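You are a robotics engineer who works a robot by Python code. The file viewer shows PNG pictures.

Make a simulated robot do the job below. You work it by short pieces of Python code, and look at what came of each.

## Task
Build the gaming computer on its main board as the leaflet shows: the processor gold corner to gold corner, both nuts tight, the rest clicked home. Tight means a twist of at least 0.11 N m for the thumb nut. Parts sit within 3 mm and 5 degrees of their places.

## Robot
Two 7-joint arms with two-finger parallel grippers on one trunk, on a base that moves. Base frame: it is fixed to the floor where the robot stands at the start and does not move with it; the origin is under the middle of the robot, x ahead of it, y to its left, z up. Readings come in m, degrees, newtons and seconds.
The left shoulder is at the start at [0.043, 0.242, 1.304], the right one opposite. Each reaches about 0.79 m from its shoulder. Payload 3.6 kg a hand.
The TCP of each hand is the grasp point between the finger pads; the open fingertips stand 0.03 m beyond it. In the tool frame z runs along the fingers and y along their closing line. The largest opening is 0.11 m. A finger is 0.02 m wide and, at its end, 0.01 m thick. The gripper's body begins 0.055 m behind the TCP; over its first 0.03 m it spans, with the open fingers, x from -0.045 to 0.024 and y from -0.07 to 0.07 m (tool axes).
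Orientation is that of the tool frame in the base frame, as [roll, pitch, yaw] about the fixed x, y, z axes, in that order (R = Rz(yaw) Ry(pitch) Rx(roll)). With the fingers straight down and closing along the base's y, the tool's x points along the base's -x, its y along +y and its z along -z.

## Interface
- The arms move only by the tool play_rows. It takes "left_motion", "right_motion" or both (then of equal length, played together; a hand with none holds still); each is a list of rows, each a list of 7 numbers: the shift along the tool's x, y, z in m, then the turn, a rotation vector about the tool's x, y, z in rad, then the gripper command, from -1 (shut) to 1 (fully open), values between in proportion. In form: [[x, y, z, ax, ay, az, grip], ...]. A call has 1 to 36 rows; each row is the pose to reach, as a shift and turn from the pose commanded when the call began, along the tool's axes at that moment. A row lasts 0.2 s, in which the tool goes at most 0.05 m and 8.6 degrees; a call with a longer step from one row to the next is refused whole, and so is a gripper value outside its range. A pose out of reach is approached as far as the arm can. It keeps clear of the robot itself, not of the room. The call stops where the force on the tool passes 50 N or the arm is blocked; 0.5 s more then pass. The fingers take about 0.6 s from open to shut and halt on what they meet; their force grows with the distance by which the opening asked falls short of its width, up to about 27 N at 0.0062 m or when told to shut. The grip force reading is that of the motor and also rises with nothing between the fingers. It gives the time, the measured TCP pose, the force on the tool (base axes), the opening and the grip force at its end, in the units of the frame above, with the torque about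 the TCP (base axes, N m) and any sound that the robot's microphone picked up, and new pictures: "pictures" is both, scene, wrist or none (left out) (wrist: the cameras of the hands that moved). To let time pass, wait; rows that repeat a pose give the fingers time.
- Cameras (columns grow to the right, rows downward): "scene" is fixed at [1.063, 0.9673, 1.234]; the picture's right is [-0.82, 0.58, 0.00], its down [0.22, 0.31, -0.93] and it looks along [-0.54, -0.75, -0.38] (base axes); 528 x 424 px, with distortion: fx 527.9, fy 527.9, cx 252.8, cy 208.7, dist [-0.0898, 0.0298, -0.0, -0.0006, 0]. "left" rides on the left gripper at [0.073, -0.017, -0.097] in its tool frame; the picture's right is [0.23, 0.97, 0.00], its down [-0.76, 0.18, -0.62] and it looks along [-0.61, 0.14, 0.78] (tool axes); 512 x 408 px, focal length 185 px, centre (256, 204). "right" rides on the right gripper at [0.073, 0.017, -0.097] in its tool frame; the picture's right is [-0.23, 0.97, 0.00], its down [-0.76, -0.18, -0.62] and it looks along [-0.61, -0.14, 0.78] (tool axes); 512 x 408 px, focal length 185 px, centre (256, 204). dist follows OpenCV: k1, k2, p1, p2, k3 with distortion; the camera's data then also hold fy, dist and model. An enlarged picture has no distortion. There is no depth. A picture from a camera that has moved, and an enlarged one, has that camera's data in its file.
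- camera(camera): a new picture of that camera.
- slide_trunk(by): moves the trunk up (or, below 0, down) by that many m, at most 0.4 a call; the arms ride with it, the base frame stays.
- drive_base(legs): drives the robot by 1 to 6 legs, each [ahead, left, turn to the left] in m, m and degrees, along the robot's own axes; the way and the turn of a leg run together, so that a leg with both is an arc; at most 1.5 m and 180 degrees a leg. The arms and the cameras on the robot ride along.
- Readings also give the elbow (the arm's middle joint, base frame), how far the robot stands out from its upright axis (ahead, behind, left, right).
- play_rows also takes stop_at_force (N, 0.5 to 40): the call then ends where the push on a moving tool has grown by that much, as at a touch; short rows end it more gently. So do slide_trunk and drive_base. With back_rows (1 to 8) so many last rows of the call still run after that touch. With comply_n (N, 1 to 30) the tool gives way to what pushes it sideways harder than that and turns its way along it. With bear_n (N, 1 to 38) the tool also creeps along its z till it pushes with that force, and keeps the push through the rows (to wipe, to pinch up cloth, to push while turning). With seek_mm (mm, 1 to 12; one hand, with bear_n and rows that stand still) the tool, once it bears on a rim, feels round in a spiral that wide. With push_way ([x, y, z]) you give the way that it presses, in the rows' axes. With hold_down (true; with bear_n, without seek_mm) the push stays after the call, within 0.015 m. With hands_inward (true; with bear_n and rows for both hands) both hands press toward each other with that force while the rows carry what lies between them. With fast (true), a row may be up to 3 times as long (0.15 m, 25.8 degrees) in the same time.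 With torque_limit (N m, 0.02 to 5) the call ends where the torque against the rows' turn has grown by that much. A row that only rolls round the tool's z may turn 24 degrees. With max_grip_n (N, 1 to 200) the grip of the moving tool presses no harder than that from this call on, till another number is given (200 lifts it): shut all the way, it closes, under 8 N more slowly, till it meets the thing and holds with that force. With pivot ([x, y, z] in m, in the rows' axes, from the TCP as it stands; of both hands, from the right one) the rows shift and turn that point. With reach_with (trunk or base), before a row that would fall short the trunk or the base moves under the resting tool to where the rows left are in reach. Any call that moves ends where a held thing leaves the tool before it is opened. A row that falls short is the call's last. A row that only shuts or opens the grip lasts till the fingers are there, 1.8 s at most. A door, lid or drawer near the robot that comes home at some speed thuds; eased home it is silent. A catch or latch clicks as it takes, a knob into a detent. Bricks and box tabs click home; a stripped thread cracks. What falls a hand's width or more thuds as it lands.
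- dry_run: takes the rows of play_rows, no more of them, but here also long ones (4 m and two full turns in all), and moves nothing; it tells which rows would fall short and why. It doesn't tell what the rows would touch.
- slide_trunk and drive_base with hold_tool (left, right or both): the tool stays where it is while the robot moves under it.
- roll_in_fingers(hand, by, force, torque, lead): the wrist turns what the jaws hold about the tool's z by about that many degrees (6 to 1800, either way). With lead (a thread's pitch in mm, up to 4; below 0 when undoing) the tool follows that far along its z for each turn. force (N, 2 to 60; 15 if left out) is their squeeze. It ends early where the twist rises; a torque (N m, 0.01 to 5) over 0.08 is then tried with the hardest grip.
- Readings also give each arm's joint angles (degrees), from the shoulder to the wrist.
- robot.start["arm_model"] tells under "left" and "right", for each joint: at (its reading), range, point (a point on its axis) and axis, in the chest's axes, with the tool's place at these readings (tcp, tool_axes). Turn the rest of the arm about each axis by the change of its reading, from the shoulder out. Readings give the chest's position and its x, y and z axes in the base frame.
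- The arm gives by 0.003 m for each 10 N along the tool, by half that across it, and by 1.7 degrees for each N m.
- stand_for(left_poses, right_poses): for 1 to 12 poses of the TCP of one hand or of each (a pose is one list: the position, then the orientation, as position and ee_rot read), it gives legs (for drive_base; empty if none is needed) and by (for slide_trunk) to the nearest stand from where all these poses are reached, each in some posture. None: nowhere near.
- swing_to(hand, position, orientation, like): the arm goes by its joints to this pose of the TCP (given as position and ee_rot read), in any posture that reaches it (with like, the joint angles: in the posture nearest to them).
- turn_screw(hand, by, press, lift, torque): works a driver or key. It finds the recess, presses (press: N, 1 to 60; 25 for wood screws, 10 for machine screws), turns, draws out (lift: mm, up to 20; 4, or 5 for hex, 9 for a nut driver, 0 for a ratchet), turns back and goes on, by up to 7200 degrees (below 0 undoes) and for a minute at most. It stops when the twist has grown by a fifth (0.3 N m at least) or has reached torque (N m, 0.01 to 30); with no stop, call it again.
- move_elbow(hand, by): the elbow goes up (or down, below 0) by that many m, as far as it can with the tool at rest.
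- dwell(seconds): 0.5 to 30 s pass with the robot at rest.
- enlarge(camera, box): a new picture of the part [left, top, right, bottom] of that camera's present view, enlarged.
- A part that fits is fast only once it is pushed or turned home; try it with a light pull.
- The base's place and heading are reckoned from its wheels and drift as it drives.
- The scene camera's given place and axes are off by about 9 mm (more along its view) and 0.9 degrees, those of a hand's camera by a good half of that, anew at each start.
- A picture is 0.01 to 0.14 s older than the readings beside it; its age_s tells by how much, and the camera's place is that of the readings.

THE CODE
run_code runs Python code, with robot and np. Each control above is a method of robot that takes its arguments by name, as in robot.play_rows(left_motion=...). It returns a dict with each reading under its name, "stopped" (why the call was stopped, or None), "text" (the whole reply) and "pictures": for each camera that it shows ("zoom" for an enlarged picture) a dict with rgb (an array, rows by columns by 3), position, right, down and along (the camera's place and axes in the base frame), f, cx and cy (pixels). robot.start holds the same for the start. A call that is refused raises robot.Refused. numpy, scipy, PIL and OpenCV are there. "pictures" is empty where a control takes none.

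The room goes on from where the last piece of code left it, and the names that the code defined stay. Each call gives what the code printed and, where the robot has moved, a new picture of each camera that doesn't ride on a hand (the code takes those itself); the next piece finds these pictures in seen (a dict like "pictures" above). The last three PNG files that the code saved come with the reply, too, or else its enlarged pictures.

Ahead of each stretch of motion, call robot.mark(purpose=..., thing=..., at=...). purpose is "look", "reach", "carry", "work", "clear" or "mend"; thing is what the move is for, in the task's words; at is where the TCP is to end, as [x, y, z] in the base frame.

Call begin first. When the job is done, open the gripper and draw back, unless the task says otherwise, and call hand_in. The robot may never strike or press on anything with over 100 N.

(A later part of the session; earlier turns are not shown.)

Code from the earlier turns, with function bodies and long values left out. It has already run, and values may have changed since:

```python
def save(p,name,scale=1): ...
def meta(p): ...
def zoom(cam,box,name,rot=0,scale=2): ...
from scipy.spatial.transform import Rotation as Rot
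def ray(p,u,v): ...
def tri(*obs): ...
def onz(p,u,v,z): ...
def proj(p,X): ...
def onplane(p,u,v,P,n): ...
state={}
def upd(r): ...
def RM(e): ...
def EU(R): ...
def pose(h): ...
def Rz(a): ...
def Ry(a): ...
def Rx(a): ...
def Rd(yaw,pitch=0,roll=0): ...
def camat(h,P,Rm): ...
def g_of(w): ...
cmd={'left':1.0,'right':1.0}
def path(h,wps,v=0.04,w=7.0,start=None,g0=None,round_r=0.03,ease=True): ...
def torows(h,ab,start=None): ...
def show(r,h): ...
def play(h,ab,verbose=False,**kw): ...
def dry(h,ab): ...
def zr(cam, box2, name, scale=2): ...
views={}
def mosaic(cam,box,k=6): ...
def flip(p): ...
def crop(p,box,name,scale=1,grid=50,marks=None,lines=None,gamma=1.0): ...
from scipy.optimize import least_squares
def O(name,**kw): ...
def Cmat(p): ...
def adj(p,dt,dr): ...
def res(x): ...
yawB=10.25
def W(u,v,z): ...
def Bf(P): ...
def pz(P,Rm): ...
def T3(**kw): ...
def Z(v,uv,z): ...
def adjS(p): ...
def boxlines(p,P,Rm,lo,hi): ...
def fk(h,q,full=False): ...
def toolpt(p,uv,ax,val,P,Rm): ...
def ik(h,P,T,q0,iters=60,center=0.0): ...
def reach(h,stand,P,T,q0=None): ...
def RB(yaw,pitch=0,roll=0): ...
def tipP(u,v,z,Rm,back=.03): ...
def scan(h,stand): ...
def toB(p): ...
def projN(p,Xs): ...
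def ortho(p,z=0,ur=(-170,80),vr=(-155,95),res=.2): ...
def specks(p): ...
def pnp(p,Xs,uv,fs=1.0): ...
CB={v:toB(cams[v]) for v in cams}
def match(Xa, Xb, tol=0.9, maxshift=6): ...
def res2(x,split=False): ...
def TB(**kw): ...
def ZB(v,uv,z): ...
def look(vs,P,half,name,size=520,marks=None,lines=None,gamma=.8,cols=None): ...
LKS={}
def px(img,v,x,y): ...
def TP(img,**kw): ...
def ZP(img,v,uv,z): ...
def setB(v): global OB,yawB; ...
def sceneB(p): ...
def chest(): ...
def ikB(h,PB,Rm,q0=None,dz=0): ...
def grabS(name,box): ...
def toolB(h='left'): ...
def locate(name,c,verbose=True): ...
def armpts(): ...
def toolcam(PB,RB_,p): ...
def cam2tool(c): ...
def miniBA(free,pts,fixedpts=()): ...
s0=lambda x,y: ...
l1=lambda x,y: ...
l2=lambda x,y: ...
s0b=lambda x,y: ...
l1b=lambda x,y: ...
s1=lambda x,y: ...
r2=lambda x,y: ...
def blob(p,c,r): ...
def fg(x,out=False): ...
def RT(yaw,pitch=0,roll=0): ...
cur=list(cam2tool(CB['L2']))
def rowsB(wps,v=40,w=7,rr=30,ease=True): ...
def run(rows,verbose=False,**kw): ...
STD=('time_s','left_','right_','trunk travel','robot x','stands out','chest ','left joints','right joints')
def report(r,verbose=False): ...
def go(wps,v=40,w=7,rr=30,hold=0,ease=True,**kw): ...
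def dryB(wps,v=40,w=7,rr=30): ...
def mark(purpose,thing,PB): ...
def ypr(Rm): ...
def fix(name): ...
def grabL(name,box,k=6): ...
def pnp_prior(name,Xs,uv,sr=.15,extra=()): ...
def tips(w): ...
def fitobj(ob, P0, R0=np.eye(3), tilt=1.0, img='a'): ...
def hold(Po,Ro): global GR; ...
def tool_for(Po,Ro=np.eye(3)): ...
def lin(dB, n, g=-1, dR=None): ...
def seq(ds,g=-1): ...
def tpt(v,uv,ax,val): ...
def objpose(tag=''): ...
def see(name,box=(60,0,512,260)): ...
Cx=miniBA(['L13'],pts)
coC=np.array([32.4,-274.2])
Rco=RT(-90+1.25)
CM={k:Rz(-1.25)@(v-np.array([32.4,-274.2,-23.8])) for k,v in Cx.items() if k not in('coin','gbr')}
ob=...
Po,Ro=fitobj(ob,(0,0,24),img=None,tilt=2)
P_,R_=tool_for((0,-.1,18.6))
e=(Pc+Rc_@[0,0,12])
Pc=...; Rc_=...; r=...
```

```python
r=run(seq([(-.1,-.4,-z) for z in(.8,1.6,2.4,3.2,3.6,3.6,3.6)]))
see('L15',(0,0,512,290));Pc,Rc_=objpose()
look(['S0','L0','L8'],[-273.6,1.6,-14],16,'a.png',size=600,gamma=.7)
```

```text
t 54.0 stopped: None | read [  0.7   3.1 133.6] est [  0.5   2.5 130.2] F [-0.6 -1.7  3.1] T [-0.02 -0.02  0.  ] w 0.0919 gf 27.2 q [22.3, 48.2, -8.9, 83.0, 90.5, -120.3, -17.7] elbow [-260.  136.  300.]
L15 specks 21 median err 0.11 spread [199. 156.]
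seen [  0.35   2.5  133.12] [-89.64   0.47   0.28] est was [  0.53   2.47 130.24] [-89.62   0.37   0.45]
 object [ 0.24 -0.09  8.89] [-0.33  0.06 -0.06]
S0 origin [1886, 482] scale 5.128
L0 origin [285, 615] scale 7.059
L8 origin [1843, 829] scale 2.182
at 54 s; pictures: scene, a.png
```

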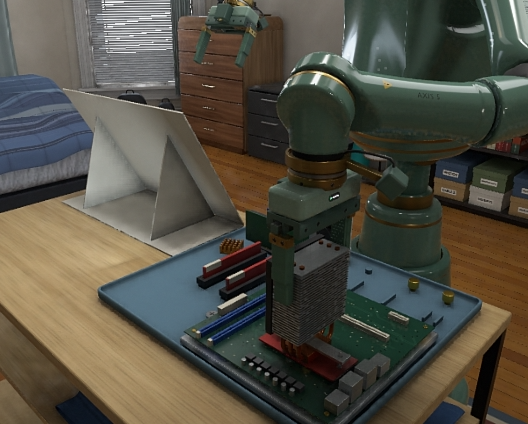

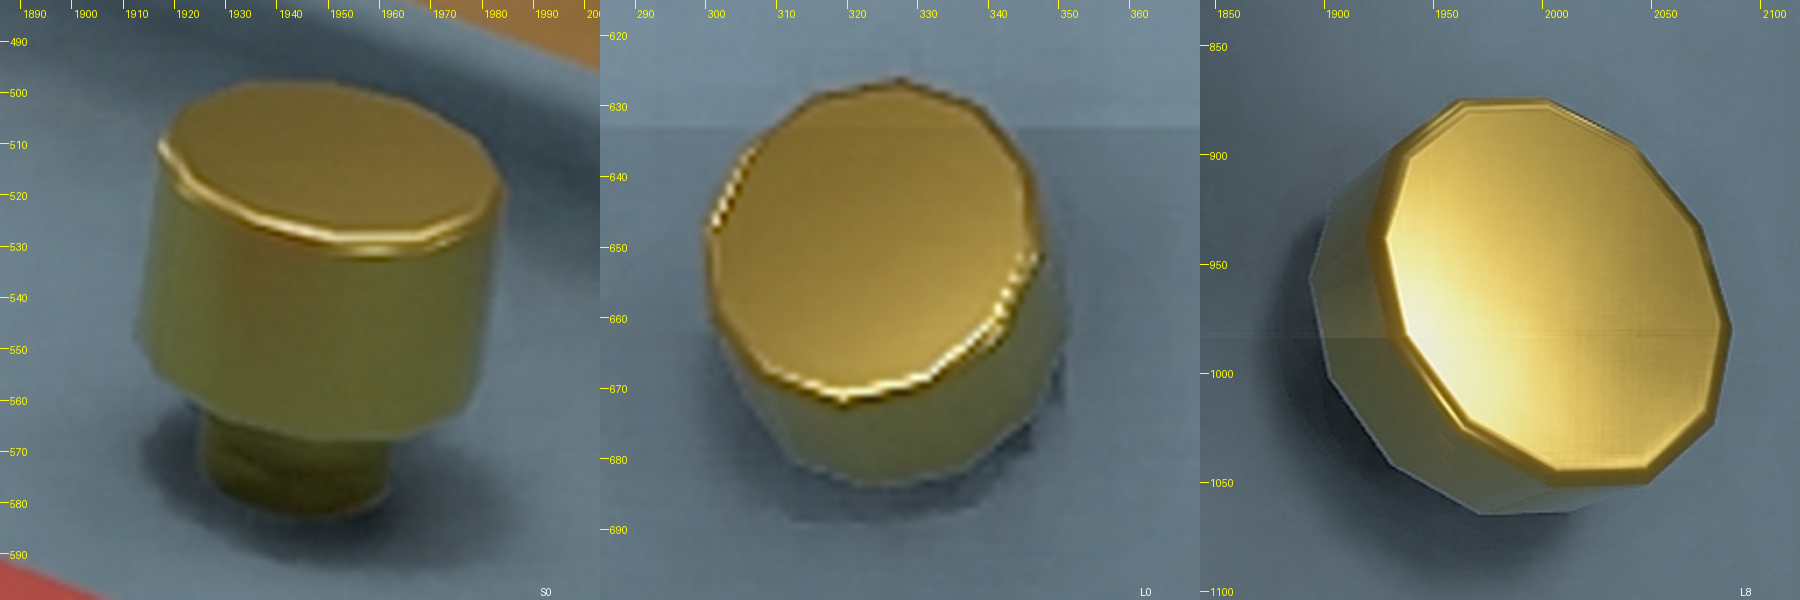

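```python
n1=TP('a',S0=(333,157),L0=(875,240),L8=(1551,292));print(n1)
print(ZP('a','L8',(1462,98),-5.5),ZP('a','L8',(1648,483),-5.5),ZP('a','L8',(1372,238),-5.5),ZP('a','L8',(1731,328),-5.5))
look(['S0','L0'],[-273.3,61.5,-14],16,'a.png',size=600,gamma=.7)
# hand model: sample points on boxes (tool mm)
def boxpts(lo,hi,st=4):
    g=[np.linspace(l,h,max(2,int((h-l)/st)+1)) for l,h in zip(lo,hi)];P=np.stack(np.meshgrid(*g,indexing='ij'),-1).reshape(-1,3)
    m=((P==lo)|(P==hi)).any(1);return P[m]
def cylpts(r,z0,z1):
    t=np.radians(np.arange(0,360,8));return np.concatenate([np.c_[r*np.cos(t),r*np.sin(t),np.full(len(t),z)] for z in np.arange(z0,z1+1,4)])
def sph(c,r):
    v=np.random.RandomState(0).randn(900,3);return c+r*v/np.linalg.norm(v,axis=1)[:,None]
def handpts(w):
    h=w/2;d={}
    d['tips']=np.concatenate([boxpts((-10,h,2),(10,h+10.8,30),2),boxpts((-10,-h-10.8,2),(10,-h,30),2)])
    d['shank']=np.concatenate([boxpts((-11,h,-46),(11,h+14.7,2),2),boxpts((-11,-h-14.7,-46),(11,-h,2),2),boxpts((-17,h,-55),(17,h+17,-45),3),boxpts((-17,-h-17,-55),(17,-h,-45),3)])
    d['body']=boxpts((-24,-57.5,-108),(24,57.5,-55),3);d['box']=boxpts((-45,-16,-97),(-24,16,-56),3)
    d['cam']=sph(np.array([80,-17,-107]),26);d['flange']=cylpts(42,-140,-108);d['link']=cylpts(36,-190,-140);d['wrist']=sph(np.array([0,0,-190]),55)
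    return d
OBST=dict(fins=((-46,-22,47.5),(46,22,140)),frT=((-49,-27.2,140),(49,-18.5,143)),frB=((-49,-27.2,45),(49,-18.5,48)),frN=((-49,-27.2,45),(-46,-18.5,143)),frF=((46,-27.2,45),(49,-18.5,143)),pipes=((-36,-20,8),(36,20,47)),bar=((-9,-60,20),(9,60,24.5)),
 io=((-45,74,0),(62,92,26)),board=((-171,-156,-24),(81,96,0)),slots=((-67,-130,0),(77,-96,9)),floor=((-320,-375,-30),(90,112,-23.8)),rim=((-322,-375,-30),(-312,112,-12)),rimL=((-322,102,-30),(90,112,-12)),fanT=((-290,-225,-24),(-254,-130,68)),gpuT=((-232,-324,-24),(-210,-166,55)),wifiT=((-290,-324,-24),(-271,-248,42)),
 ram1T=((-190,-207,-24),(-38,-189,12.5)),ram2T=((-190,-262,-24),(-38,-244,12.5)))
def clear(P,Rm,w,skip=(),top=4):
    out=[]
    for k,pt in handpts(w).items():
        Q=P+pt@Rm.T
        for n,(lo,hi) in OBST.items():
            if n in skip: continue
            D=np.maximum(np.array(lo)-Q,Q-np.array(hi));d=np.where((D<0).all(1),D.max(1),np.linalg.norm(np.maximum(D,0),axis=1));out.append((round(float(d.min()),1),k,n))
        # leaflet: a leaning sheet
        e=np.array([150,0,261.])/np.hypot(150,261);rel=Q-[-277,-388,-28];s_=rel@e;nn_=rel@np.array([e[2],0,-e[0]])
        d=np.sqrt(np.maximum(rel[:,1],0)**2+np.maximum(np.maximum(s_-301,-s_),0)**2+np.maximum(abs(nn_)-3,0)**2);out.append((round(float(d.min()),1),k,'leaflet'))
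    return sorted(out)[:top]
def nutpose(C,yaw,pitch,a=4.5,xo=3):
    # C: centre of the nut's head; the pads sit a little outward of it
    Rm=RT(yaw,pitch);return np.array(C,float)-Rm@np.array([-np.sign(pitch)*xo,0,30-a]),Rm
for nm,v_,pt in(('L',50,35),('R',-50,-35)):
    for yaw in(-42,-45,-90,-135,-138):
        for zc in(41.5,37.4):
            P_,R_=nutpose((0,v_,zc),yaw,pt);print(nm,yaw,zc,clear(P_,R_,24))
        q,e,m=ikB('left',P_,R_,dz=-.13);print('   ik',q.round(),round(e,4),round(m))
for C,pt in(((-273.3,61.5,-11),35),((-273.6,1.6,-11),-35)):
    for yaw in(-50,-70,-90,-110):
        P_,R_=nutpose(C,yaw,pt);q,e,m=ikB('left',P_,R_,dz=-.13);print(C,yaw,clear(P_,R_,30),q.round(),round(e,4),round(m))
```

```text
(array([-273.4 ,    2.22,   -5.07]), array([0.26, 0.32, 0.48]))
[-269.09   -5.64   -5.5 ] [-277.73    9.91   -5.5 ] [-264.59    2.17   -5.5 ] [-282.11    2.17   -5.5 ]
S0 origin [2094, 561] scale 4.878
L0 origin [127, 606] scale 7.059
L -42 41.5 [(4.7, 'tips', 'io'), (7.3, 'tips', 'bar'), (7.4, 'tips', 'fins'), (7.5, 'tips', 'pipes')]
L -42 37.4 [(1.7, 'tips', 'io'), (4.3, 'tips', 'bar'), (7.5, 'tips', 'pipes'), (9.1, 'tips', 'fins')]
   ik [-13.  48.  31.  99.  97. -88. -10.] 0.0 45
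L -45 41.5 [(4.9, 'tips', 'io'), (7.2, 'tips', 'bar'), (7.9, 'tips', 'fins'), (8.0, 'tips', 'pipes')]
L -45 37.4 [(2.2, 'tips', 'io'), (4.2, 'tips', 'bar'), (8.0, 'tips', 'pipes'), (9.7, 'tips', 'fins')]
   ik [-12.  49.  30.  97. 100. -89. -13.] 0.0 47
L -90 41.5 [(6.6, 'tips', 'bar'), (15.6, 'tips', 'io'), (20.5, 'tips', 'fins'), (21.7, 'tips', 'pipes')]
L -90 37.4 [(3.5, 'tips', 'bar'), (13.2, 'tips', 'io'), (21.7, 'tips', 'pipes'), (22.0, 'tips', 'fins')]
   ik [  14.   61.    4.   67.  130. -112.  -54.] 0.0 34
L -135 41.5 [(4.9, 'tips', 'io'), (7.2, 'tips', 'bar'), (7.9, 'tips', 'fins'), (8.0, 'tips', 'pipes')]
L -135 37.4 [(2.2, 'tips', 'io'), (4.2, 'tips', 'bar'), (8.0, 'tips', 'pipes'), (9.7, 'tips', 'fins')]
   ik [  59.   54.  -44.   32.  142. -142.  -86.] 0.0 22
L -138 41.5 [(4.7, 'tips', 'io'), (7.3, 'tips', 'bar'), (7.4, 'tips', 'fins'), (7.5, 'tips', 'pipes')]
L -138 37.4 [(1.7, 'tips', 'io'), (4.3, 'tips', 'bar'), (7.5, 'tips', 'pipes'), (9.1, 'tips', 'fins')]
   ik [  61.   53.  -45.   29.  142. -144.  -89.] 0.0 20
R -42 41.5 [(1.8, 'tips', 'frB'), (7.3, 'tips', 'bar'), (7.4, 'tips', 'fins'), (7.5, 'tips', 'pipes')]
R -42 37.4 [(3.4, 'tips', 'frB'), (4.3, 'tips', 'bar'), (7.5, 'tips', 'pipes'), (7.9, 'body', 'frF')]
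   ik [  80.   39.  -97.   49.  136. -135.   39.] 0.0 28
R -45 41.5 [(2.2, 'tips', 'frB'), (7.2, 'tips', 'bar'), (7.9, 'tips', 'fins'), (8.0, 'tips', 'pipes')]
R -45 37.4 [(4.0, 'tips', 'frB'), (4.2, 'tips', 'bar'), (8.0, 'tips', 'pipes'), (9.7, 'tips', 'fins')]
   ik [  81.   40.  -98.   51.  134. -134.   37.] 0.0 30
R -90 41.5 [(6.6, 'tips', 'bar'), (14.8, 'tips', 'frB'), (20.5, 'tips', 'fins'), (21.7, 'tips', 'pipes')]
R -90 37.4 [(3.5, 'tips', 'bar'), (16.2, 'tips', 'frB'), (21.7, 'tips', 'pipes'), (22.0, 'tips', 'fins')]
   ik [  82.   49. -100.   83.  109. -124.   11.] 0.0 40
R -135 41.5 [(2.2, 'tips', 'frB'), (7.2, 'tips', 'bar'), (7.9, 'tips', 'fins'), (8.0, 'tips', 'pipes')]
R -135 37.4 [(4.0, 'tips', 'frB'), (4.2, 'tips', 'bar'), (8.0, 'tips', 'pipes'), (9.7, 'tips', 'fins')]
   ik [  54.   62.  -68.  108.   74. -116.  -31.] 0.0 36
R -138 41.5 [(1.8, 'tips', 'frB'), (7.3, 'tips', 'bar'), (7.4, 'tips', 'fins'), (7.5, 'tips', 'pipes')]
R -138 37.4 [(3.4, 'tips', 'frB'), (4.3, 'tips', 'bar'), (7.5, 'tips', 'pipes'), (7.9, 'body', 'frN')]
   ik [  50.   63.  -64.  110.   72. -115.  -35.] 0.0 34
(-273.3, 61.5, -11) -50 [(1.7, 'tips', 'floor'), (8.4, 'tips', 'rim'), (10.9, 'tips', 'rimL'), (12.2, 'shank', 'rim')] [ -42.    2.   56.  133.  102. -103.  -32.] 0.0 11
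(-273.3, 61.5, -11) -70 [(1.7, 'tips', 'floor'), (9.0, 'tips', 'rim'), (12.4, 'shank', 'rim'), (14.0, 'shank', 'rimL')] [ -44.   13.   53.  126.  113. -110.  -41.] 0.0 18
(-273.3, 61.5, -11) -90 [(1.7, 'tips', 'floor'), (12.9, 'tips', 'rim'), (15.2, 'shank', 'rim'), (19.8, 'shank', 'rimL')] [ -45.   26.   48.  121.  121. -113.  -51.] 0.0 21
(-273.3, 61.5, -11) -110 [(1.7, 'tips', 'floor'), (11.7, 'tips', 'rim'), (14.0, 'shank', 'rimL'), (14.6, 'tips', 'rimL')] [ -46.   38.   41.  117.  126. -115.  -62.] 0.0 20
(-273.6, 1.6, -11) -50 [(1.7, 'tips', 'floor'), (13.4, 'tips', 'rim'), (23.8, 'body', 'fanT'), (24.0, 'shank', 'floor')] [  64.   67.  -99.  125.  119. -121.   74.] 0.0 19
(-273.6, 1.6, -11) -70 [(1.7, 'tips', 'floor'), (11.4, 'tips', 'rim'), (22.6, 'flange', 'fanT'), (22.6, 'shank', 'rim')] [  68.   62. -108.  131.  113. -126.   70.] 0.0 13
(-273.6, 1.6, -11) -90 [(1.7, 'tips', 'floor'), (12.6, 'tips', 'rim'), (15.0, 'shank', 'rim'), (17.6, 'flange', 'fanT')] [  70.   59. -114.  137.  105. -132.   65.] 0.0 7
(-273.6, 1.6, -11) -110 [(1.7, 'tips', 'floor'), (8.8, 'tips', 'rim'), (12.4, 'shank', 'rim'), (22.8, 'flange', 'fanT')] [  67.   58. -119.  142.   96. -139.   59.] 0.0 2
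at 54 s; pictures: a.png
```

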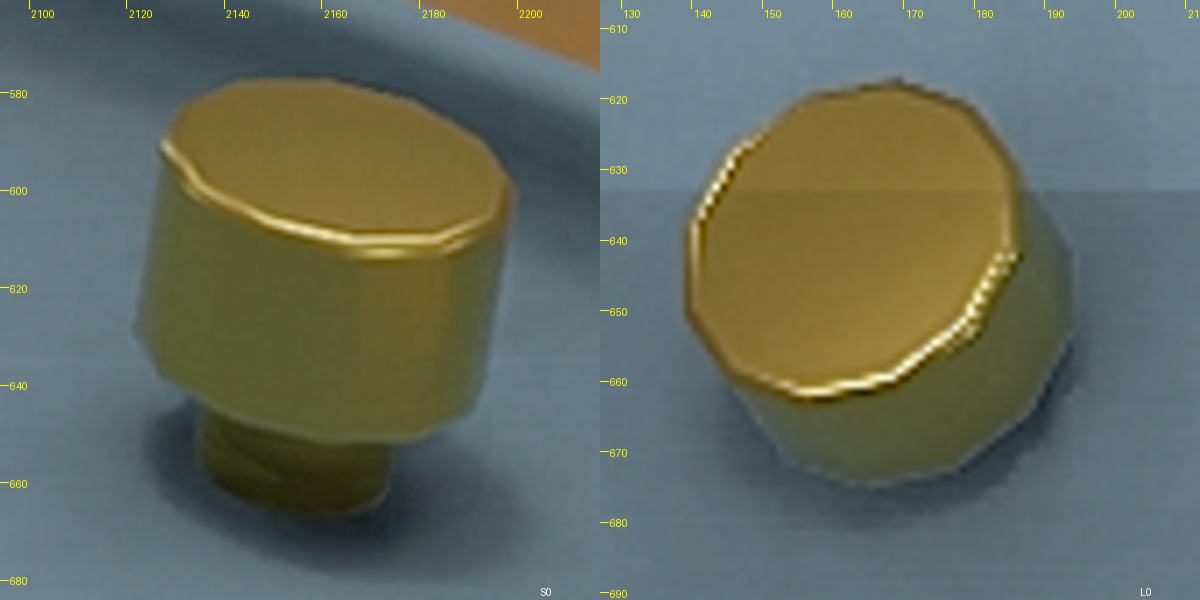

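```python
n2=TP('a',S0=(339,162),L0=(852,240));print(n2)
NUT2=np.array([-273.3,62.1,-11.1]);NUT1=np.array([-273.4,2.15,-11.1])
mark('clear','cooler',(0,0,190));cur[0][2]-=2
r=run([[0,0,-.001,0,0,0,g_of(.097)],[0,0,-.002,0,0,0,1],[0,0,-.002,0,0,0,1]])
Pn,Rn=nutpose(NUT2,-75,35,5,1)
wps=[((0,0,192),RT(-90),110,28),((-130,40,200),RT(-84,15),70),(Pn+[0,0,165],Rn,30)];dryB(wps)
mark('reach','thumb nut',Pn)
r=go(wps,v=42,rr=25)
r=upd(robot.slide_trunk(by=-0.13));cur[0]=cur[0]+[0,0,-130];report(r);print(state['chest position'],state['chest axes'],Bf(pose('right')[0]))
see('L16',(0,0,512,290));save(CB['L16'],'a.png',.45)
```

```text
(array([-273.42,   62.05,   -5.14]), array([0.04, 0.04]))
t 54.7 stopped: None | read [  0.3   1.2 132.6] est [  0.4   2.5 133.1] F [ 0.4 -0.5  0.6] T [-0.06 -0.02  0.02] w 0.11 gf 0.1 q [22.3, 48.2, -9.0, 83.1, 90.6, -120.3, -17.5] elbow [-257.  135.  300.]
12 every row is in reach
t 58.1 stopped: None | read [-276.8   76.6  172.8] est [-277.2   76.7  173.8] F [0.  0.1 0.4] T [-0.01  0.02  0.05] w 0.0299 gf 0.0 q [-42.3, 11.5, 58.0, 131.7, 116.6, -115.0, -31.4] elbow [-587.  161.  274.]
t 60.2 stopped: None | read [-277.3   77.9   43.2] est [-277.2   76.7   43.8] F [0.9 0.4 0.3] T [-0.02  0.02  0.  ] w 0.0299 gf 0.0 q [-66.4, 23.4, 52.5, 132.3, 112.9, -74.3, -52.1] elbow [-584.  223.  274.]
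[0.1772, 0.2302, 1.1792] [[0.927, -0.3401, -0.1578], [0.3444, 0.9388, -0.0001], [0.1482, -0.0543, 0.9875]] [-383.7125 -574.0934  159.89  ]
L16 specks 37 median err 0.15 spread [137. 171.]
seen [-277.97   76.29   43.19] [-75.03  34.71  -0.08] est was [-277.22   76.74   43.81] [-75.  35.  -0.]
at 60 s; pictures: scene, a.png
```

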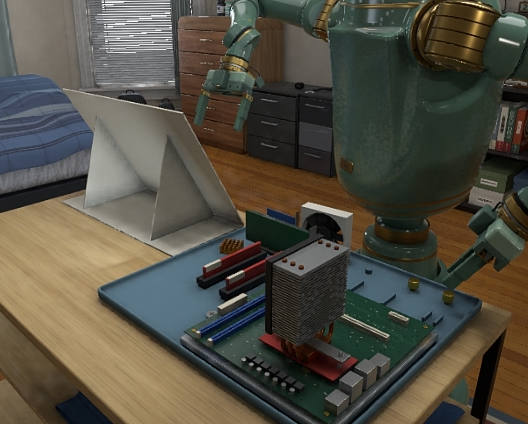

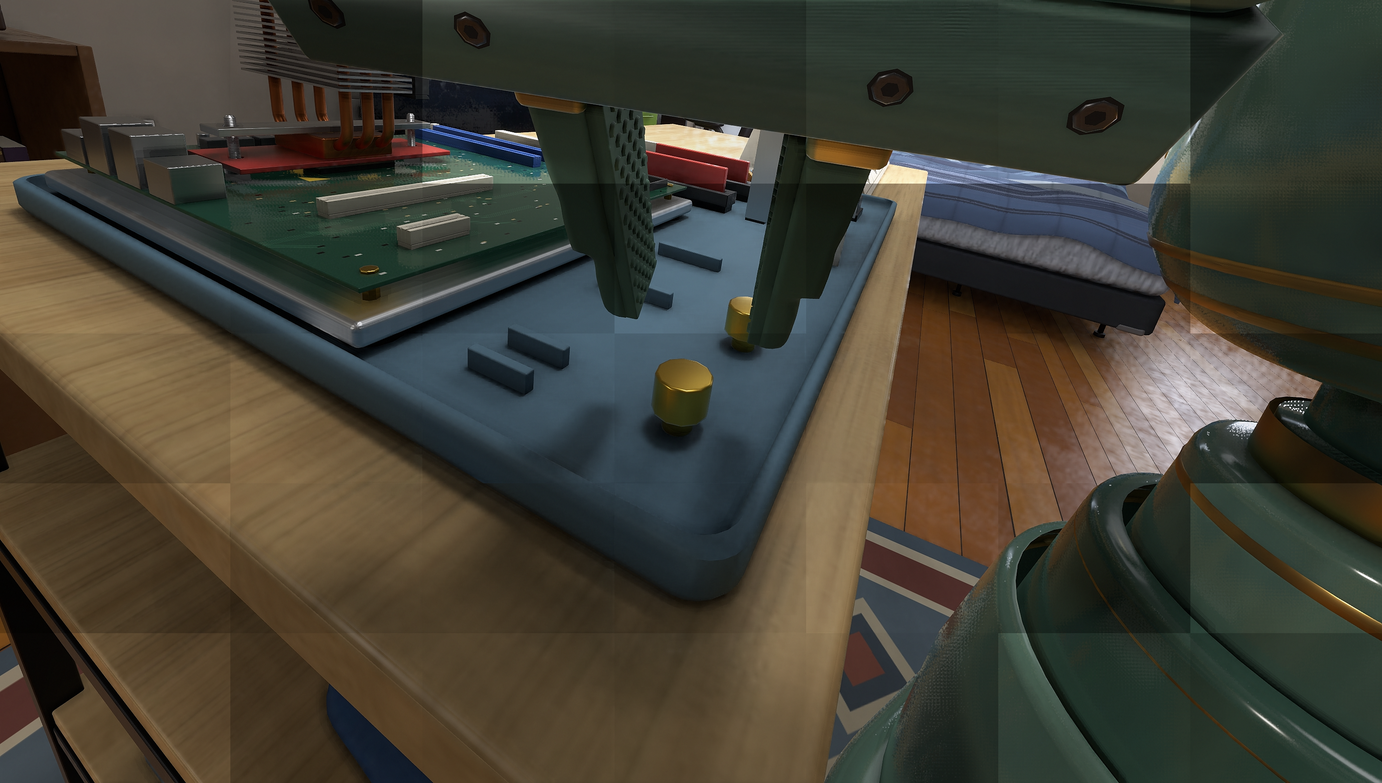

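```python
Pn,Rn=nutpose(NUT2,-75,35,5,1);print(Pn)
dryB([(Pn,Rn,28)],v=12)
Ps,Rs=nutpose((0,49.9,48),-45,35,5,1)
def arc(C,y0,y1,pitch,a,xo,w,dz=0,n=None):
    n=n or int(np.ceil(abs(y1-y0)/8.2));return [nutpose(np.array(C,float)+[0,0,dz*(i+1)/n],y0+(y1-y0)*(i+1)/n,pitch,a,xo)+(w,) for i in range(n)]
def absrows(ab):
    return torows('left',[(np.array(P)/1000,Rm,(-1. if w<=0 else g_of(w/1000))) for P,Rm,w in ab],start=(cur[0]/1000,cur[1]))
rows=absrows([(Pn,Rn,28),(Pn+[0,0,60],Rn,28),(Ps+[-100,0,30],RT(-55,35),28),(Ps,Rs,28)]+arc((0,49.9,40),-45,-135,35,5,1,0))
print(robot.dry_run(left_motion=rows)['text'])
for y in(-45,-90,-135): print(ikB('left',*nutpose((0,49.9,40),y,35,5,1)))
```

```text
[-277.2233   76.742     8.8052]
5 every row is in reach
every row is in reach
(array([-15.4148,  48.8574,  36.4776, 101.6474, 101.832 , -87.5813,
       -13.8801]), np.float64(1.929064833326719e-07), 42.352627135658054)
(array([   5.0368,   63.6805,   12.7569,   74.6567,  132.7867, -109.3446,
        -53.895 ]), np.float64(1.9034984064896268e-06), 31.213307442884485)
(array([ -66.    ,  113.7615,   45.1119,   51.884 ,  164.    , -105.7398,
       -110.0715]), np.float64(0.08470868355585853), 0.0)
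at 60 s; pictures: scene
```

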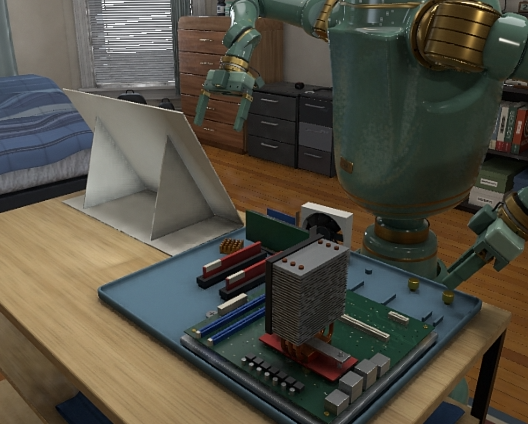

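```python
r=go([(Pn+[0,0,.3],Rn,28)],v=10)
see('L17',(200,60,512,290))
print('to target',Pn-cur[0],clear(*cur,28))
look(['L17'],NUT2,25,'a.png',size=700,gamma=.6,marks=[NUT2+[0,0,6]])
```

```text
t 61.8 stopped: None | read [-277.6   76.     8.4] est [-277.2   76.7    9.1] F [ 0.2 -0.2  0.6] T [ 0.01 -0.01  0.  ] w 0.0281 gf 0.0 q [-54.1, 16.4, 49.6, 127.4, 109.4, -86.0, -51.8] elbow [-590.  189.  211.]
L17 specks 9 median err 0.21 spread [131. 128.]
seen [-276.76   75.73    8.05] [-75.22  35.06  -0.15] est was [-277.22   76.74    9.11] [-75.  35.  -0.]
to target [-0.4657  1.009   0.7583] [(1.5, 'tips', 'floor'), (11.6, 'tips', 'rim'), (13.2, 'shank', 'rim'), (16.6, 'shank', 'rimL')]
L17 origin [1361, 443] scale 1.786
at 62 s; pictures: scene, a.png
```

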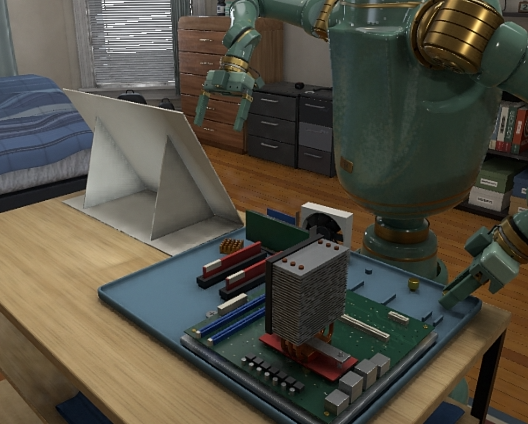

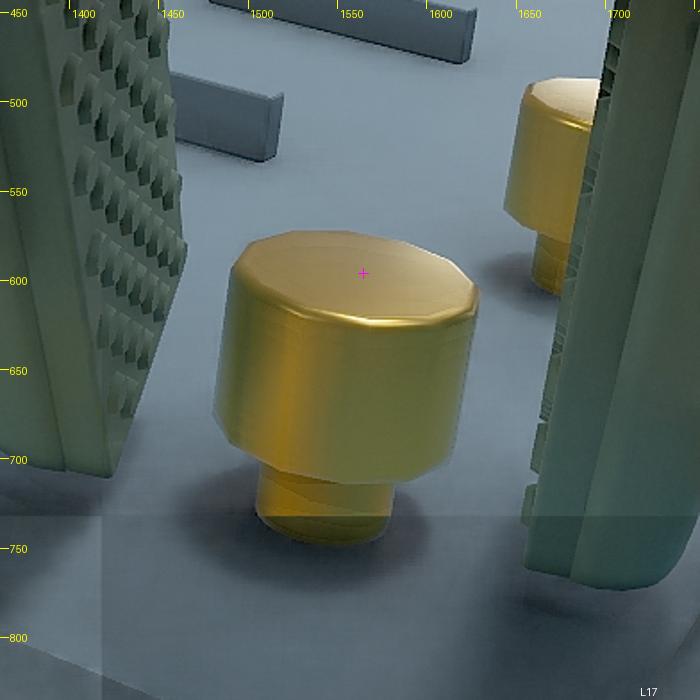

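```python
r=run([[0,0,0,0,0,0,-1]]*2)
def pathclear(rows,skip=(),top=2):
    out=[]
    for i,l in enumerate(rows):
        l=np.array(l);P=cur[0]+cur[1]@l[:3]*1000;Rm=cur[1]@Rot.from_rotvec(l[3:6]).as_matrix();out+=[c+(i,) for c in clear(P,Rm,max((l[6]+1)*55,HELD),skip,1)]
    print('clearance',sorted(out)[:top+2])
HELD=17
if .015<r['left_gripper_width']<.019:
    GR=(cur[1].T@(NUT2-cur[0]),cur[1].T);GR[0][1]=0;print(GR[0])
    Ps,Rs=tool_for((0,49.9,47),Rz(30))
    wps=[(cur[0]+[3,0,60],cur[1],0,22),(Ps+[-110,0,28],RT(-55,35)),(Ps+[-2,2,20],Rs),(Ps,Rs,0,10)]
    pathclear(rowsB(wps,rr=18));dryB(wps,rr=18)
    mark('carry','thumb nut',Ps-[0,0,5])
    r=go(wps,rr=18)
    see('L18',(0,0,512,290));objpose()
    grabS('S7',[290,300,378,385])
    look(['L18','S7'],[0,50,38],22,'a.png',size=750,gamma=.6)
```

```text
t 62.8 stopped: None | read [-277.2   75.9    8.1] est [-276.8   75.7    8. ] F [-0.7 -0.3  0.1] T [ 0.02  0.01 -0.02] w 0.0166 gf 27.2 q [-54.1, 16.4, 49.6, 127.3, 109.4, -86.0, -51.8] elbow [-590.  189.  211.]
[-0.5115  0.     23.7512]
clearance [(6.2, 'tips', 'fins', 13), (6.5, 'tips', 'fins', 12), (7.2, 'tips', 'fins', 11), (7.5, 'tips', 'fins', 9)]
14 every row is in reach
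t 66.0 stopped: None | read [-10.7  61.3  66.2] est [-10.   59.8  66.1] F [ 0.   0.  -0.3] T [ 0.    0.02 -0.01] w 0.0166 gf 27.3 q [-21.0, 50.0, 37.1, 106.5, 94.2, -79.1, -3.2] elbow [-365.  220.  187.]
L18 specks 49 median err 0.17 spread [194. 211.]
seen [-9.59 61.45 65.97] [-45.06  35.09  -0.2 ] est was [-9.95 59.84 66.15] [-45.22  35.06  -0.15]
 object [ 0.41 51.55 46.84] [-0.01 -0.05 30.19]
L18 origin [1389, 532] scale 2.226
S7 origin [195, 164] scale 3.409
at 66 s; pictures: scene, a.png
```

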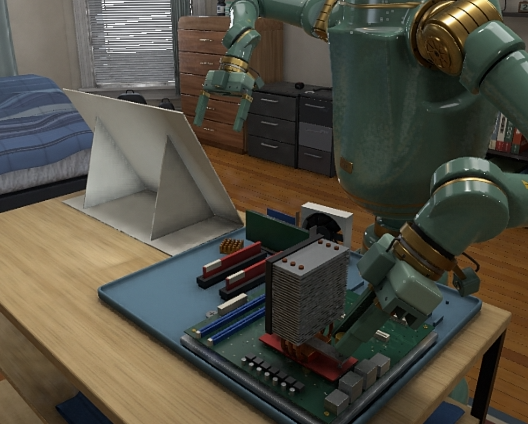

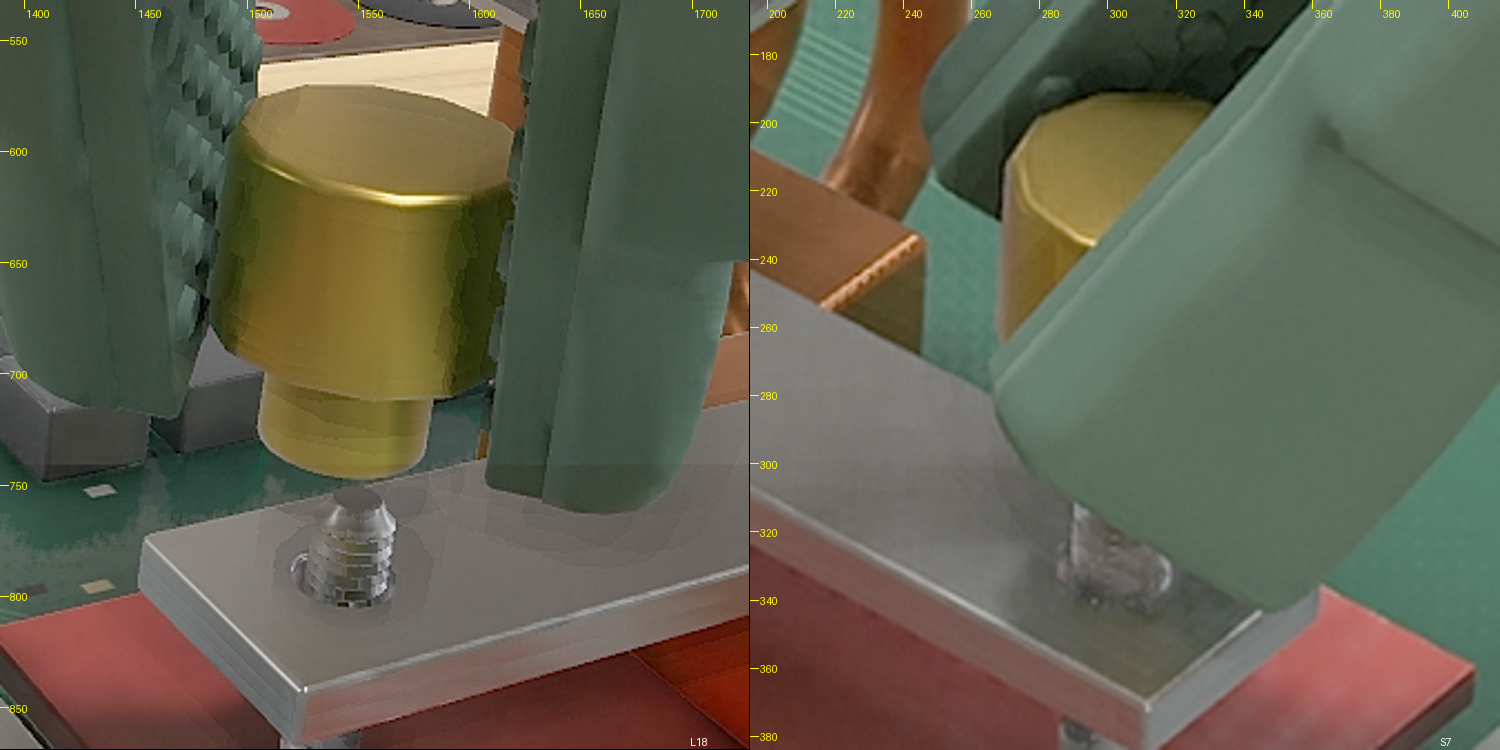

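```python
def circ(C,Rm,r,z,n=72):
    t=np.linspace(0,2*np.pi,n+1);return np.array(C)+np.c_[r*np.cos(t),r*np.sin(t),np.full(n+1,z)]@Rm.T
def fitnut(ob,C0,img='a',tilt=1.):
    data=[(v,r_,z,np.array(px(img,v,*uv))) for v,r_,z,uvs in ob for uv in uvs]
    def f(x):
        Rm=Rot.from_rotvec(np.radians([x[3],x[4],0])).as_matrix();out=[]
        for v,r_,z,uv in data:
            q=projN(CB[v],circ(np.array(C0)+x[:3],Rm,r_,z,180));c=q[:-1].mean(0);d=np.linalg.norm(q-uv,axis=1);i=d[:-1].argmin()
            t=q[i+1]-q[i-1 if i else -2];n_=np.array([t[1],-t[0]])/np.linalg.norm(t);out.append((uv-q[i])@n_)
        return np.r_[out,x[3:]/tilt]
    r=least_squares(f,np.zeros(5),loss='soft_l1',diff_step=None,x_scale=1.);C=np.array(C0)+r.x[:3]
    print('nut',C.round(2),'tilt',r.x[3:].round(2),'res',f(r.x).round(1));return C,Rot.from_rotvec(np.radians([r.x[3],r.x[4],0])).as_matrix()
def nutlines(C,Rm): return [circ(C,Rm,8.8,5.7),circ(C,Rm,8.8,-6),circ(C,Rm,5,-12.8)]
Cn,Rm_=fitnut([('L18',8.7,5.8,[(262,97),(310,86),(375,86),(450,102),(500,122)]),('L18',8.8,-6,[(211,320),(224,349),(280,377),(380,400),(445,398),(490,382)]),('L18',5,-12.8,[(259,432),(280,460),(320,475),(370,479),(410,468)]),
 ('S7',8.7,5.8,[(1004,166),(1037,120),(1110,95),(1170,94),(1205,103)])],objpose()[0])
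print('stud tip',ZP('a','L18',(357,497),29.5),'hole',ZP('a','L18',(343,577),24.6),ZP('a','S7',(1114,572),24.6))
look(['L18','S7'],[0,50,38],22,'b.png',size=750,gamma=.6,lines=nutlines(Cn,Rm_)+[circ((0,49.9,0),np.eye(3),1.5,29.5)])
```

```text
object [ 0.41 51.55 46.84] [-0.01 -0.05 30.19]
nut [ 0.68 51.41 46.97] tilt [0.08 0.21] res [ 0.4 -0.4 -1.  -0.5 -0.5  1.5 -0.6  1.3  0.7  0.1 -0.1 -0.  -1.7 -1.3
 -0.7  0.1 -0.1  0.9  0.6 -0.1  0.4  0.1  0.2]
stud tip [ 0.84 49.45 29.5 ] hole [ 0.13 50.17 24.6 ] [ 0.57 50.37 24.6 ]
L18 origin [1389, 532] scale 2.226
S7 origin [195, 164] scale 3.409
at 66 s; pictures: b.png
```

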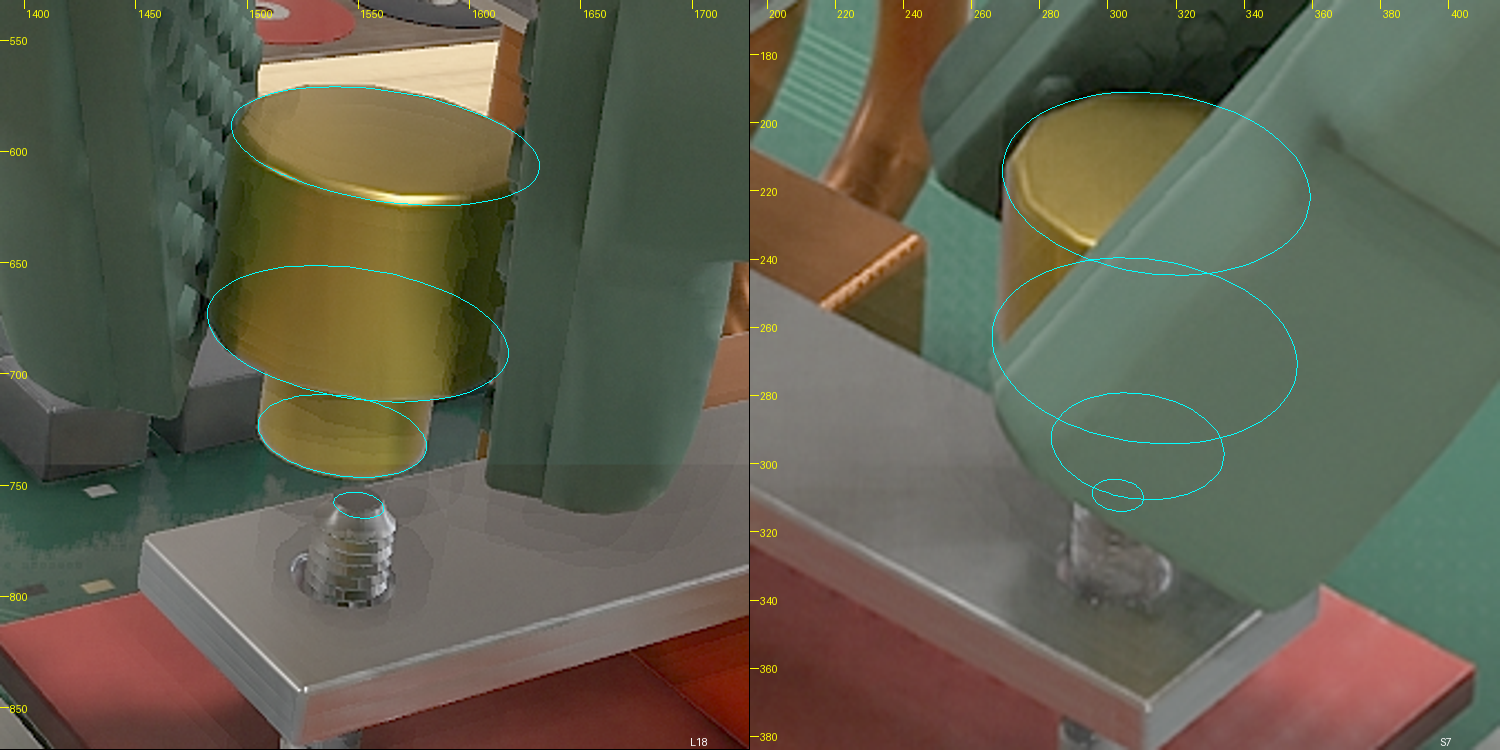

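```python
hold(Cn,Rm_)
e=np.array([0,49.9,43.8])-Cn
r=run(seq([e*[.5,.5,.3],e*[.85,.85,.7],e*[.85,.85,1],e*[.85,.85,1]]))
see('L18',(0,0,512,290));Cn,_=objpose()
look(['L18'],[0,50,36],18,'a.png',size=600,gamma=.6)
```

```text
in hand [-0.82  0.09 23.81]
t 67.1 stopped: None | read [-10.   58.7  63.4] est [-10.2  60.2  62.8] F [ 0.1 -0.5  0.1] T [ 0.01 -0.01  0.01] w 0.0166 gf 27.2 q [-20.8, 49.7, 36.5, 106.5, 93.6, -78.7, -3.4] elbow [-365.  220.  183.]
L18 specks 48 median err 0.13 spread [199. 211.]
seen [-10.13  59.67  62.52] [-45.08  35.1   -0.2 ] est was [-10.17  60.17  62.8 ] [-45.06  35.09  -0.2 ]
 object [ 0.14 49.63 43.52] [ 0.08  0.2  -0.03]
L18 origin [1407, 552] scale 2.158
at 67 s; pictures: scene, a.png
```

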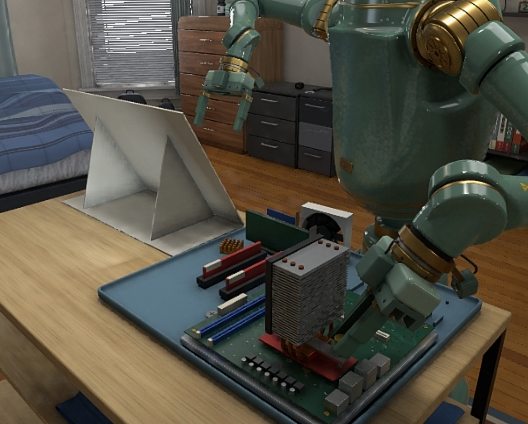

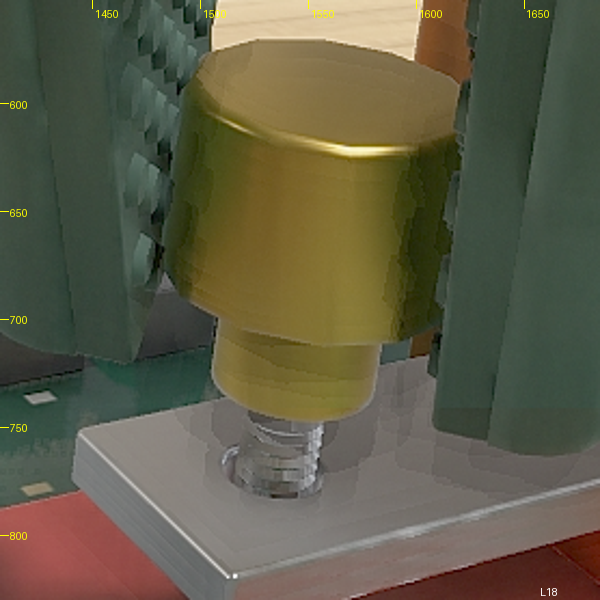

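```python
r=run(seq([(-.1,.2,-z) for z in(.8,1.6,2.4,3.1,3.1,3.1)]))
see('L18',(0,0,512,290));Cn,_=objpose()
look(['L18'],[0,50,36],18,'a.png',size=600,gamma=.6,lines=nutlines(Cn,np.eye(3)))
```

```text
t 68.4 stopped: None | read [-11.1  61.1  59.8] est [-10.2  59.9  59.4] F [ 0.5 -1.6  0.7] T [-0.01  0.11 -0.03] w 0.0166 gf 27.0 q [-20.7, 49.5, 36.3, 106.1, 93.6, -78.5, -3.9] elbow [-361.  219.  184.]
L18 specks 49 median err 0.16 spread [199. 211.]
seen [-10.07  59.99  60.05] [-45.07  35.11  -0.07] est was [-10.23  59.87  59.42] [-45.08  35.1   -0.2 ]
 object [ 0.16 49.91 41.05] [-0.    0.27 -0.09]
L18 origin [1411, 534] scale 2.151
at 68 s; pictures: scene, a.png
```

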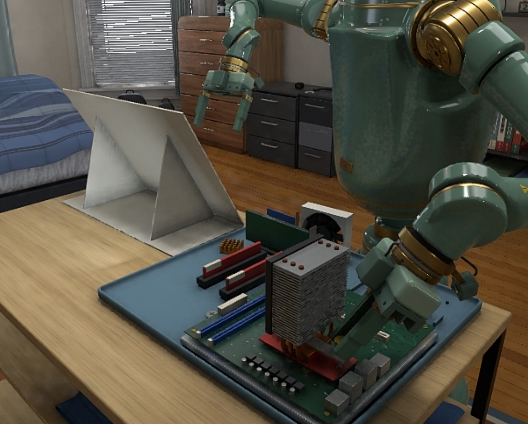

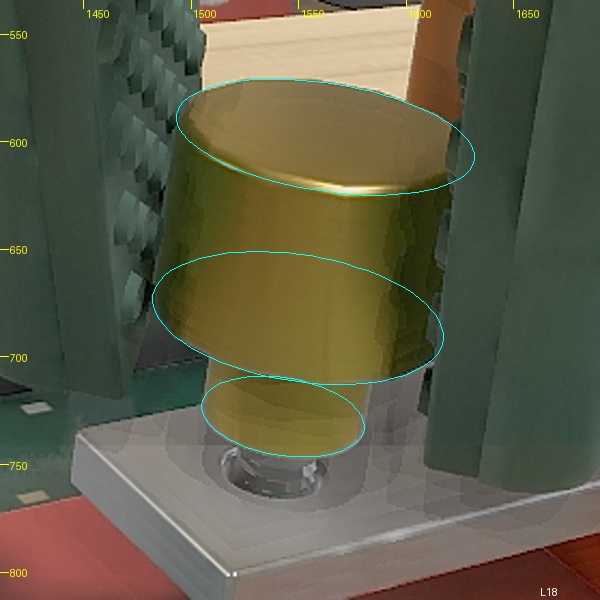

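```python
def turnrows(C,ang,g,dz=0,step=8.2,d0=(0,0,0),ease=True):
    n=int(np.ceil(abs(ang)/step));wt=np.ones(n)
    if ease and n>5: wt=np.r_[.5,np.ones(n-1),.5]
    fr=np.cumsum(wt)/wt.sum();C=np.array([C[0],C[1],0.]);ab=[]
    for f_ in fr:
        M=Rz(ang*f_);ab.append(((C+M@(cur[0]+np.array(d0)*min(1,f_*4)-C)+[0,0,dz*f_])/1000,M@cur[1],g))
    return torows('left',ab,start=(cur[0]/1000,cur[1]))
def axtorque(r,C):
    M=Rz(-yawB);F=M@r['left_contact_force'];T=M@r['left_wrist_torque'];d=(cur[0]-np.array([C[0],C[1],cur[0][2]]))/1000
    return T[2]+np.cross(d,F)[2]
CL=(0,49.9)
mark('work','thumb nut',cur[0])
rows=turnrows(CL,-90,-1,dz=-.9);pathclear(rows)
r=run(rows,torque_limit=.15);print('axis torque',axtorque(r,CL))
see('L19',(0,0,512,290));Cn,_=objpose()
grabS('S7',[290,300,378,385])
look(['L19','S7'],[0,50,36],18,'a.png',size=600,gamma=.6,lines=nutlines(Cn,np.eye(3)))
```

```text
clearance [(4.4, 'tips', 'bar', 10), (4.4, 'tips', 'bar', 11), (4.5, 'tips', 'bar', 9), (4.6, 'tips', 'bar', 7)]
t 71.4 stopped: None | read [ 9.8 60.4 59.8] est [10.1 60.  59.2] F [-2.  -0.8  4.1] T [0.01 0.09 0.03] w 0.0166 gf 27.1 q [39.1, 60.1, -15.5, 53.4, 143.1, -142.1, -69.0] elbow [-198.  144.  235.]
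axis torque 0.04206913857388092
L19 specks 26 median err 0.11 spread [229. 166.]
seen [10.21 60.09 59.77] [-135.2    35.46    0.05] est was [10.09 59.97 59.15] [-135.07   35.11   -0.07]
 object [-0.01 49.84 40.86] [ -0.18   0.32 -90.28]
L19 origin [1411, 532] scale 2.151
S7 origin [215, 192] scale 3.352
at 71 s; pictures: scene, a.png
```

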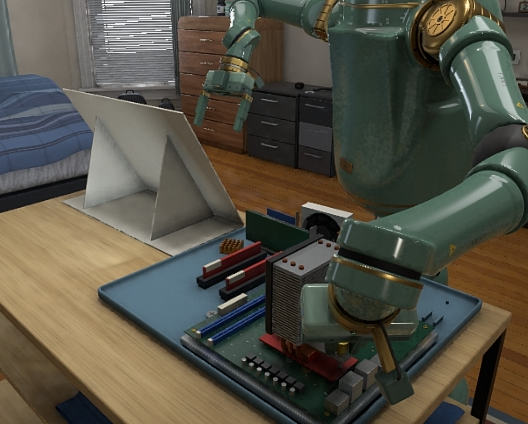

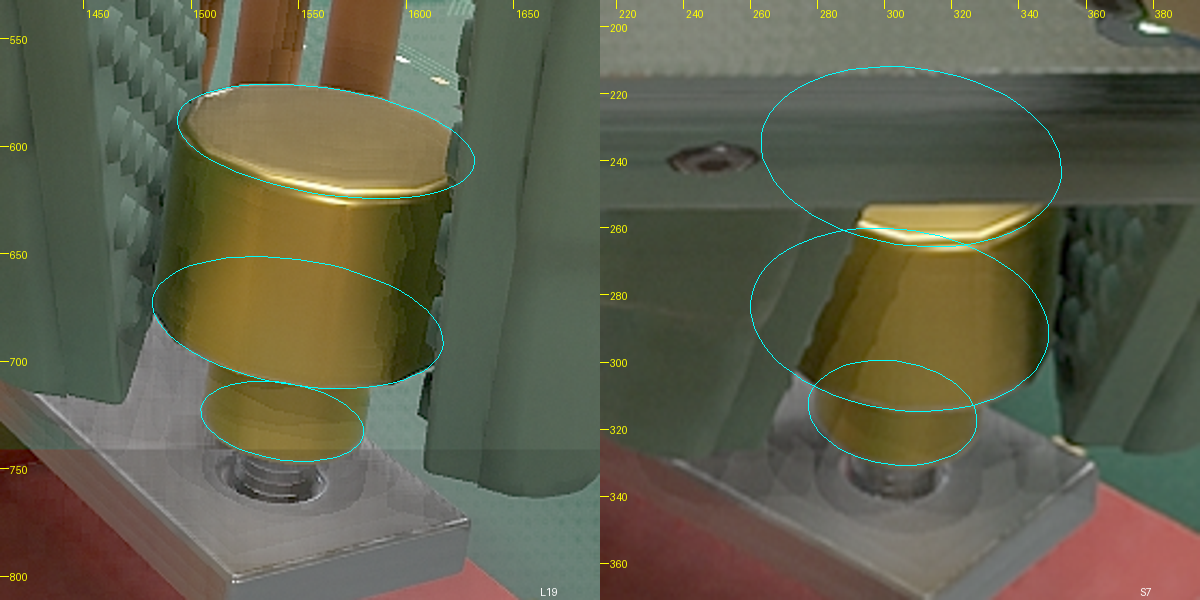

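```python
cur[0][2]-=1.1
def back(C,ang,dz=0,w=23):
    g=g_of(w/1000);d=[float(x) for x in cur[1].T@np.array([0,0,dz*.5])/1000]
    rows=[d+[0,0,0,g]]+turnrows(C,ang,g,dz=0,d0=(0,0,dz),step=8.4)
    return quiet(rows)
def quiet(rows,**kw):
    P0,R0=cur;r=upd(robot.play_rows(left_motion=rows,**kw));cmd['left']=rows[-1][6];l=np.array(rows[-1])
    if r['stopped'] is None: cur[:]=[P0+R0@l[:3]*1000,R0@Rot.from_rotvec(l[3:6]).as_matrix()]
    else: cur[:]=toolB()
    ex=[l for l in r['text'].split('\n') if not l.startswith(STD)]
    if ex: print('   ',' | '.join(ex))
    return r
def stroke(C,ang=-90,dz=-.2,lim=.15):
    r0=quiet([[0,0,0,0,0,0,-1]])
    r=quiet(turnrows(C,ang,-1,dz=dz,step=8.4),torque_limit=lim)
    M=Rz(-yawB);print('t',r['time_s'],'w',r0['left_gripper_width'],r['left_gripper_width'],'F0',(M@r0['left_contact_force']).round(1),'F',(M@r['left_contact_force']).round(1),'axis T %.3f -> %.3f'%((M@r0['left_wrist_torque'])[2],axtorque(r,C)),'yaw',ypr(toolB()[1]),'z',toolB()[0][2].round(1),r['stopped'])
    return r
r=back(CL,90,dz=1.0);report(r)
see('L18',(0,0,512,290))
look(['L18'],[0,50,36],18,'a.png',size=600,gamma=.6,lines=nutlines((0,49.9,40.86),np.eye(3)))
```

```text
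t 74.8 stopped: None | read [-11.5  61.8  58.3] est [-10.2  60.1  59.7] F [-0.4  0.2 -0.1] T [ 0.06 -0.02 -0.03] w 0.0223 gf 0.0 q [-25.4, 53.0, 36.2, 106.5, 93.9, -72.4, -4.2] elbow [-363.  228.  203.]
L18 specks 47 median err 0.13 spread [180. 211.]
seen [-10.8   60.58  59.26] [-45.04  35.3   -0.26] est was [-10.19  60.11  59.67] [-45.2   35.46   0.05]
L18 origin [1413, 527] scale 2.158
at 75 s; pictures: scene, a.png
```

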